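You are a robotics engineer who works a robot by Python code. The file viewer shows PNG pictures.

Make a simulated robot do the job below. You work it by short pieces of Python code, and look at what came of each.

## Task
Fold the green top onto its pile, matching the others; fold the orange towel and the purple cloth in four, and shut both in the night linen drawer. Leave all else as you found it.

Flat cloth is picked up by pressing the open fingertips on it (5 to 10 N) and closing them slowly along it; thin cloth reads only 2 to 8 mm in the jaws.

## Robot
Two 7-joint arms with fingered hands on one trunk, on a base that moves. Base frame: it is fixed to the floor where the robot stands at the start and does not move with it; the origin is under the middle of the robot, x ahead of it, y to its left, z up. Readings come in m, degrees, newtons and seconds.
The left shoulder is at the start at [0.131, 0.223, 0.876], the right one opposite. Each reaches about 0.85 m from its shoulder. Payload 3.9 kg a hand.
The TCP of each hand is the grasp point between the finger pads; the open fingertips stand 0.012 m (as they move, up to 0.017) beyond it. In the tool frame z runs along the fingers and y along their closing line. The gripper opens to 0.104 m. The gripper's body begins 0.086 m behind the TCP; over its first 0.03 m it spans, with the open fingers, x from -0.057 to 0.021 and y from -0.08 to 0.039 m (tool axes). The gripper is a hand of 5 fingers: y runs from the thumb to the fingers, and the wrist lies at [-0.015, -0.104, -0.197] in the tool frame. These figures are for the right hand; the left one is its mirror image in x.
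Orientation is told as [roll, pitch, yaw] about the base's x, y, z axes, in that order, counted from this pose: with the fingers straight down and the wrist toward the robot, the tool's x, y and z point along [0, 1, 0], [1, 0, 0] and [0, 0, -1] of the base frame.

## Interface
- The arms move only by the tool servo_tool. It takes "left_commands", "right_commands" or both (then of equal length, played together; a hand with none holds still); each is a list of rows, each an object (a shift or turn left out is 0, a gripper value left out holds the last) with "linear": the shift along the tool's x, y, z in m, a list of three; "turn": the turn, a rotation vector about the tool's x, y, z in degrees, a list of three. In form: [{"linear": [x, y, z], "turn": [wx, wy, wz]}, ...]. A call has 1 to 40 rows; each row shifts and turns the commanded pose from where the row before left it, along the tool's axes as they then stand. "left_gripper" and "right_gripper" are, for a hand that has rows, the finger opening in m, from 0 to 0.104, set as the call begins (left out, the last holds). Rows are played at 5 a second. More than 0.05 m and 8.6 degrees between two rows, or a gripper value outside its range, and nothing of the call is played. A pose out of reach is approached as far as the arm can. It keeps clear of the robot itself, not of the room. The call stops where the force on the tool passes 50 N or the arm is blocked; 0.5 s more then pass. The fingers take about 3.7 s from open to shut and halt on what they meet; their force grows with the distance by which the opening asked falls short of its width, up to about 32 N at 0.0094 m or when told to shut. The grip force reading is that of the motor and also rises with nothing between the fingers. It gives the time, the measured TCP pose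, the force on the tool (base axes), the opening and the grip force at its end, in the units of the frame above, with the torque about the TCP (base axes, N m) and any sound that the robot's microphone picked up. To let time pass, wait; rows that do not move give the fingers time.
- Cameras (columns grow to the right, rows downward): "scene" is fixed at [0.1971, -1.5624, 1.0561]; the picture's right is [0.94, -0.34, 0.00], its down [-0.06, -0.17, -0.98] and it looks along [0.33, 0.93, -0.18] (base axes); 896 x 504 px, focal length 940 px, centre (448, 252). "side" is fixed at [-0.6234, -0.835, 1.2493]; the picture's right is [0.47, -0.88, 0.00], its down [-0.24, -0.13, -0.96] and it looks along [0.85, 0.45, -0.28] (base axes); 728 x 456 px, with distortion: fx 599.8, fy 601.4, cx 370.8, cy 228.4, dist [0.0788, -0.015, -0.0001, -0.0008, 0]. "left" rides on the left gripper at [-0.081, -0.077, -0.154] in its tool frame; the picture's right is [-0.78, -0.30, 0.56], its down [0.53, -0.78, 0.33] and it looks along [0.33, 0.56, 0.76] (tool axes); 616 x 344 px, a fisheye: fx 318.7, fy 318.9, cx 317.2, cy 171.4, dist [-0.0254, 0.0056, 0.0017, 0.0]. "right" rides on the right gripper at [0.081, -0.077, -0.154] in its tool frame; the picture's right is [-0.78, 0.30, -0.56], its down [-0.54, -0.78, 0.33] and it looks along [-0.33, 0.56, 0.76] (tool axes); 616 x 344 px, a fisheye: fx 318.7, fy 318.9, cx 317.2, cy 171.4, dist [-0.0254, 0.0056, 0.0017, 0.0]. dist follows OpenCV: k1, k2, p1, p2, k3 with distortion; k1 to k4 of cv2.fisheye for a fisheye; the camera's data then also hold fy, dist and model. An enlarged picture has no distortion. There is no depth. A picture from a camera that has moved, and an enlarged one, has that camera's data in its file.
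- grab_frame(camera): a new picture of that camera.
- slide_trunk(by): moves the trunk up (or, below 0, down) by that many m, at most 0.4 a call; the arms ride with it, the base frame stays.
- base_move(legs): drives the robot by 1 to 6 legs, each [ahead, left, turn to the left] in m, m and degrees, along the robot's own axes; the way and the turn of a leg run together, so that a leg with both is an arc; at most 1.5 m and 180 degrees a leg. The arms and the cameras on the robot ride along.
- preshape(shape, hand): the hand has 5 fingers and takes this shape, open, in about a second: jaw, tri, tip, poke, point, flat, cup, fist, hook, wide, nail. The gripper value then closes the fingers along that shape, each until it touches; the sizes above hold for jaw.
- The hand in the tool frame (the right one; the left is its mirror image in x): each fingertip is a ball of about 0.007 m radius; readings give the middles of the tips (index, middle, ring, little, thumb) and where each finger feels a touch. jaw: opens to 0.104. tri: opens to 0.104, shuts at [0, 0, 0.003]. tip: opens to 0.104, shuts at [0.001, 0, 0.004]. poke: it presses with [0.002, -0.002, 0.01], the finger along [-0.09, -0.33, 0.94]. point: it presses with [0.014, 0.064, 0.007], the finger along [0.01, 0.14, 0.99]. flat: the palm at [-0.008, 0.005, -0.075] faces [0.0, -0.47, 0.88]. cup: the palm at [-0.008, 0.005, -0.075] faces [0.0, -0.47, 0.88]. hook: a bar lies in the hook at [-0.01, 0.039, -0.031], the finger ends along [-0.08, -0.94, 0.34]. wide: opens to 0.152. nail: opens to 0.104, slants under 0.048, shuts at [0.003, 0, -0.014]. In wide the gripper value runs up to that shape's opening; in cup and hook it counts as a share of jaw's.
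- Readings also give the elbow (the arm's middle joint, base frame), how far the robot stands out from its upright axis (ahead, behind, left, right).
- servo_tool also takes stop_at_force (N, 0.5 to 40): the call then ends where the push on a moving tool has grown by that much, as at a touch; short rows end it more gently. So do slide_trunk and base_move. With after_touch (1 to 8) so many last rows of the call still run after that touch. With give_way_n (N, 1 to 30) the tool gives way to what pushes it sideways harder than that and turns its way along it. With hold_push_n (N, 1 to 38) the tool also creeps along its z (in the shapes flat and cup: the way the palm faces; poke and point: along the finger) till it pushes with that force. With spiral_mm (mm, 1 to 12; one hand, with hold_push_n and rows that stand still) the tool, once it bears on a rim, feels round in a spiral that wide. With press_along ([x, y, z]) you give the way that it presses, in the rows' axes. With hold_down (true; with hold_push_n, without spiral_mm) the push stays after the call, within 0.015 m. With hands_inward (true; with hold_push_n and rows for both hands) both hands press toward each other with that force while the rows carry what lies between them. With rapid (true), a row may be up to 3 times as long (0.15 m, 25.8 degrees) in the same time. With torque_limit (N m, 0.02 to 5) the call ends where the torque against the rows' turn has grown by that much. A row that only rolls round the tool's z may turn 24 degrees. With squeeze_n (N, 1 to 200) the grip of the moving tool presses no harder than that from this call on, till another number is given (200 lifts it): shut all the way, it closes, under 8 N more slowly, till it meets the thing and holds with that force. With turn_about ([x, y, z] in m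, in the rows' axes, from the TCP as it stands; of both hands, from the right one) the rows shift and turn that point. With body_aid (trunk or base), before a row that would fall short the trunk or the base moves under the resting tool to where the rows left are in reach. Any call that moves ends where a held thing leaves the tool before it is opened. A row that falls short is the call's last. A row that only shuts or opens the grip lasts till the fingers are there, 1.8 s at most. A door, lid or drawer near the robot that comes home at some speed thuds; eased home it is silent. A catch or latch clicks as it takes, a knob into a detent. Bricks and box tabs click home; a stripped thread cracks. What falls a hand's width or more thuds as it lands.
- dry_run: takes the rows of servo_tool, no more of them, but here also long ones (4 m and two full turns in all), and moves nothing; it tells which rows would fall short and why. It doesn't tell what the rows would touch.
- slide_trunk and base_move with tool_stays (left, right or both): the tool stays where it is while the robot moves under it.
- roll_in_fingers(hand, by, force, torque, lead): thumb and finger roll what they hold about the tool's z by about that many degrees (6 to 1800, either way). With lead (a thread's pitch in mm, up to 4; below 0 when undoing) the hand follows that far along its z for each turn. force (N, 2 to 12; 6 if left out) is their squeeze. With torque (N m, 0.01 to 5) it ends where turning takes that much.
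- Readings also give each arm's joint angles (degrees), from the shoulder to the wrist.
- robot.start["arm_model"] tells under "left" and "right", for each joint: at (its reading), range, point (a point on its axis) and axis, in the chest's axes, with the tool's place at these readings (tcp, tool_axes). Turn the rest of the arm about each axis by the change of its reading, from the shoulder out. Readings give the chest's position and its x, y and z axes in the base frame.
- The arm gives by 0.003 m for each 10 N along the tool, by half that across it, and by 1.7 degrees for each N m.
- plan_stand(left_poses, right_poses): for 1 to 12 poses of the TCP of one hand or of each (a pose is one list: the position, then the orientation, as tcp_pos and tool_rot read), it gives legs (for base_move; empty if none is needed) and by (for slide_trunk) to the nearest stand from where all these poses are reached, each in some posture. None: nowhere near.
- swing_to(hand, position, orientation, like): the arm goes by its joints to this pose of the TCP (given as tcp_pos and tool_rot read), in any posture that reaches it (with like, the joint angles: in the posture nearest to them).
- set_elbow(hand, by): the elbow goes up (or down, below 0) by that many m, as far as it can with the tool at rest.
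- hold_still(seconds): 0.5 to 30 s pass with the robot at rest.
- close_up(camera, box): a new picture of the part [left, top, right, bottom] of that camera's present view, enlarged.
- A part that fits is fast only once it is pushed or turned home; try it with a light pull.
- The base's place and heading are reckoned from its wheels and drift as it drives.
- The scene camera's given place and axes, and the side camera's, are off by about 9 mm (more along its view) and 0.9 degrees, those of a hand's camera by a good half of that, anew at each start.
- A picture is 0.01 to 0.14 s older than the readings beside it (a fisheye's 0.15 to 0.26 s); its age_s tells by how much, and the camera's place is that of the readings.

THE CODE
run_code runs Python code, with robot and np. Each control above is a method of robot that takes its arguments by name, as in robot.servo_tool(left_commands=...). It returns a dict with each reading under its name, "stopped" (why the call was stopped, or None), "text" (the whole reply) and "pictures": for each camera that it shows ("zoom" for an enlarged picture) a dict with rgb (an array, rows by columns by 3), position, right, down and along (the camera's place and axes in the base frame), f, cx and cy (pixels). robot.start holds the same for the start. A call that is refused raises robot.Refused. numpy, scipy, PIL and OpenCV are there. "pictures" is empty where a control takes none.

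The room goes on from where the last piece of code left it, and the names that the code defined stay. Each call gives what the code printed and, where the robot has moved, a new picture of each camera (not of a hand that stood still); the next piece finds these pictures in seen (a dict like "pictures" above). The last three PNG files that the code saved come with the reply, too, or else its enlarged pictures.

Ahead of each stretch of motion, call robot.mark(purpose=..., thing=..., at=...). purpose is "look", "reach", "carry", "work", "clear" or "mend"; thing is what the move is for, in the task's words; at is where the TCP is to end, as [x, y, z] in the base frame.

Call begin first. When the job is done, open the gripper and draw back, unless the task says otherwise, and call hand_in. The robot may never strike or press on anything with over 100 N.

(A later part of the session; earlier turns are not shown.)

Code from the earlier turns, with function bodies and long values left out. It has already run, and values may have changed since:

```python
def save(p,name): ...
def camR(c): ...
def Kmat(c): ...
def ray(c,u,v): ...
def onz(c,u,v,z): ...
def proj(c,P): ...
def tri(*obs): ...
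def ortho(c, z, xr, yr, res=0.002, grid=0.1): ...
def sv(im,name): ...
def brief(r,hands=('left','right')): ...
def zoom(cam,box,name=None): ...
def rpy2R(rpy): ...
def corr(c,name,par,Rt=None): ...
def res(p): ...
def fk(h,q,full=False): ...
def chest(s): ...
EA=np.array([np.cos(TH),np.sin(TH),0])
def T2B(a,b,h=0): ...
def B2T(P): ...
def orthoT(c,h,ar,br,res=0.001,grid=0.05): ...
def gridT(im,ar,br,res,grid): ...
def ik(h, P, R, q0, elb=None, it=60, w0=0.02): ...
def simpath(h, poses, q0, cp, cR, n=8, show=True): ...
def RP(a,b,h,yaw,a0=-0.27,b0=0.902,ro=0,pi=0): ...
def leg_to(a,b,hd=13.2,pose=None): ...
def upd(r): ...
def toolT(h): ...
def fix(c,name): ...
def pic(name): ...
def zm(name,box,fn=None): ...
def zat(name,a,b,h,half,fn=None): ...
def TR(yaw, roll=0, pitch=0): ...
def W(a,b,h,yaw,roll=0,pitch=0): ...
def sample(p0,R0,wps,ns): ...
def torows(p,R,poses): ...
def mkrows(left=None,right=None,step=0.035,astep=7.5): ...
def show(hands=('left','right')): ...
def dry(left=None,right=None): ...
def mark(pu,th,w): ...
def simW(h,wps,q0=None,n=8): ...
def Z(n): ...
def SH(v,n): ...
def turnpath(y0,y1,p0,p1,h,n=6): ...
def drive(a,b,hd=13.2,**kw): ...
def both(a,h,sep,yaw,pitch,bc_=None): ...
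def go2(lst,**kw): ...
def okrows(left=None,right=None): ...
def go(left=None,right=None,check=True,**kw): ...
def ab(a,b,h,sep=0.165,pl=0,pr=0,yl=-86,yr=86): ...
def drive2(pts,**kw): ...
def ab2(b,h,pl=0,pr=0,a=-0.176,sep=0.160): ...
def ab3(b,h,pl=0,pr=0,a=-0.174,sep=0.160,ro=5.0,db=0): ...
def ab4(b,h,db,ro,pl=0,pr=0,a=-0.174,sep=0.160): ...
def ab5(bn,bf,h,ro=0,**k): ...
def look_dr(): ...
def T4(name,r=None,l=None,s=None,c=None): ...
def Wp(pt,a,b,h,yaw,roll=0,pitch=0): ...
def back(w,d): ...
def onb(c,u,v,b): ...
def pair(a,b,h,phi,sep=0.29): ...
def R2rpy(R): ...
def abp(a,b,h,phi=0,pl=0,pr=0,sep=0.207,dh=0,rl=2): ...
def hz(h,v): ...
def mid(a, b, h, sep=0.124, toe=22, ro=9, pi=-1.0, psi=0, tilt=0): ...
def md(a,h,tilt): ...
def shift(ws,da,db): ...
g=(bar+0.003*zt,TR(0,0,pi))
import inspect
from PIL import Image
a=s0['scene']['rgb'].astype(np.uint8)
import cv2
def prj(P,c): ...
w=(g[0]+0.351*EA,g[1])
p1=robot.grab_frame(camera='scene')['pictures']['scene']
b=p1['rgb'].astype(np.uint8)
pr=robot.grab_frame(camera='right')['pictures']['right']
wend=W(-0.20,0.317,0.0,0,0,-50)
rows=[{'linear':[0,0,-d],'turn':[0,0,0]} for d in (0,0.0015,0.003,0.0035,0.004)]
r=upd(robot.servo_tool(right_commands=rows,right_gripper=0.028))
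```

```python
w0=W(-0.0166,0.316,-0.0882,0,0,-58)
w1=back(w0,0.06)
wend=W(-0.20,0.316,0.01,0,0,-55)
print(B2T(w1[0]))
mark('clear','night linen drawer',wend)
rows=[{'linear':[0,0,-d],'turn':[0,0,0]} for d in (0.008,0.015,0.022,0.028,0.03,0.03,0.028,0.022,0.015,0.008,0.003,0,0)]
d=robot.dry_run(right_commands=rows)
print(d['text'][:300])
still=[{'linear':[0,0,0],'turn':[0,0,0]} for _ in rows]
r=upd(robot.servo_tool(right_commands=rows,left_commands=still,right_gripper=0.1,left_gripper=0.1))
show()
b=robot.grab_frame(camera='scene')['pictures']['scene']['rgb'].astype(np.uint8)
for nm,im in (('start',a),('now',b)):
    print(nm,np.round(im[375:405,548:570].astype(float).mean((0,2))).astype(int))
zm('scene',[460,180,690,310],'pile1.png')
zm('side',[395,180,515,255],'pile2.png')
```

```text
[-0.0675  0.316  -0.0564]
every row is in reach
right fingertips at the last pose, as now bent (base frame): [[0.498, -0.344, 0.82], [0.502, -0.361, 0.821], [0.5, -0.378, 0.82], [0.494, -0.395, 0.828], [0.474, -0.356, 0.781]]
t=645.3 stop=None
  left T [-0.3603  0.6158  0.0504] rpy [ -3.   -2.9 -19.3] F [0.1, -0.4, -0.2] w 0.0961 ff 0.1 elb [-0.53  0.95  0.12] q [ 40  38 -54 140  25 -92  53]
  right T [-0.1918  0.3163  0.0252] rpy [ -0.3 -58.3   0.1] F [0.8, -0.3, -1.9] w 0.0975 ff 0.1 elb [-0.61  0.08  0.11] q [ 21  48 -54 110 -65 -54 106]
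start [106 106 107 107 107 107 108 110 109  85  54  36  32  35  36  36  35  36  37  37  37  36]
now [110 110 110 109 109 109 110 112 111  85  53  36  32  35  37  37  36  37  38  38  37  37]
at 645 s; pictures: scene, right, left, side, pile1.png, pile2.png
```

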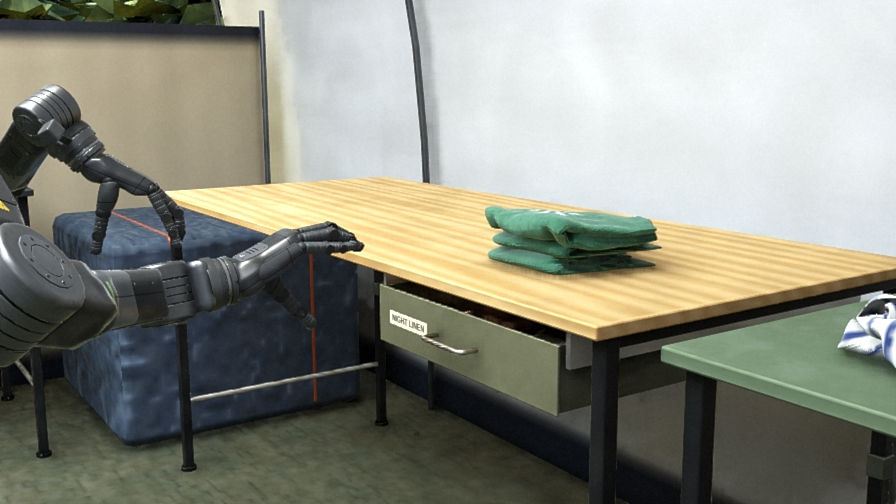

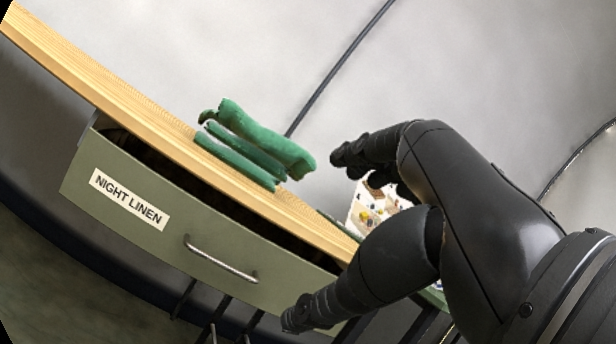

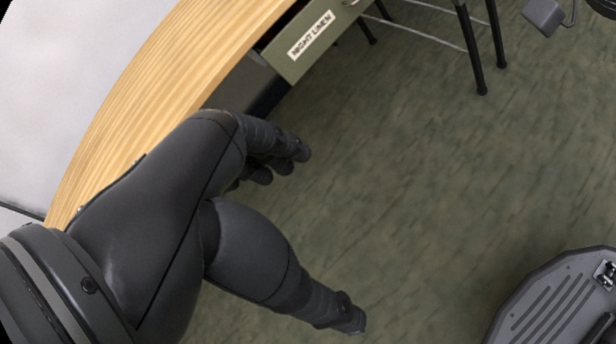

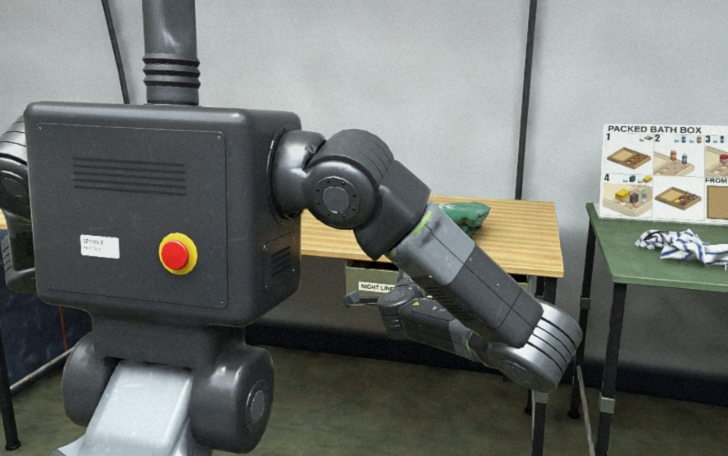

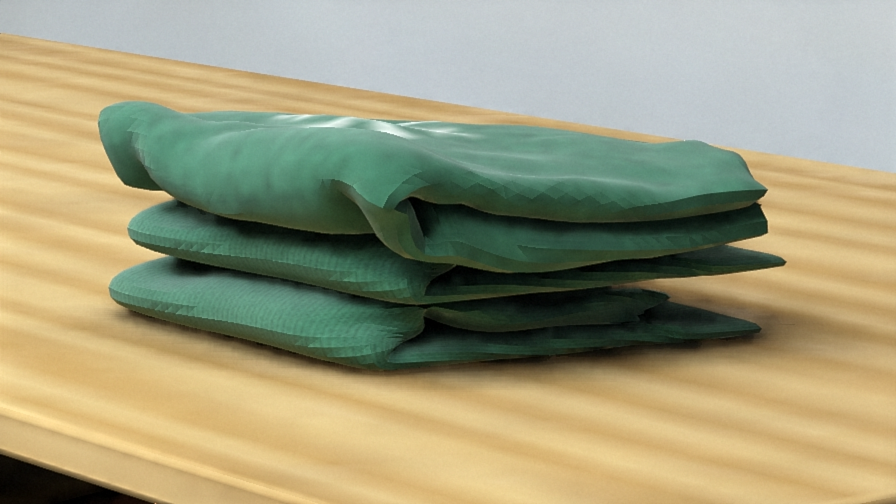

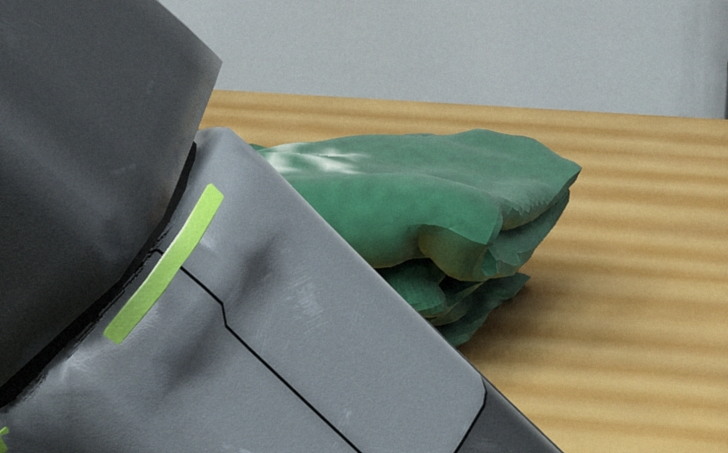

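Request:
hand_in()

```text
Handed in.
```

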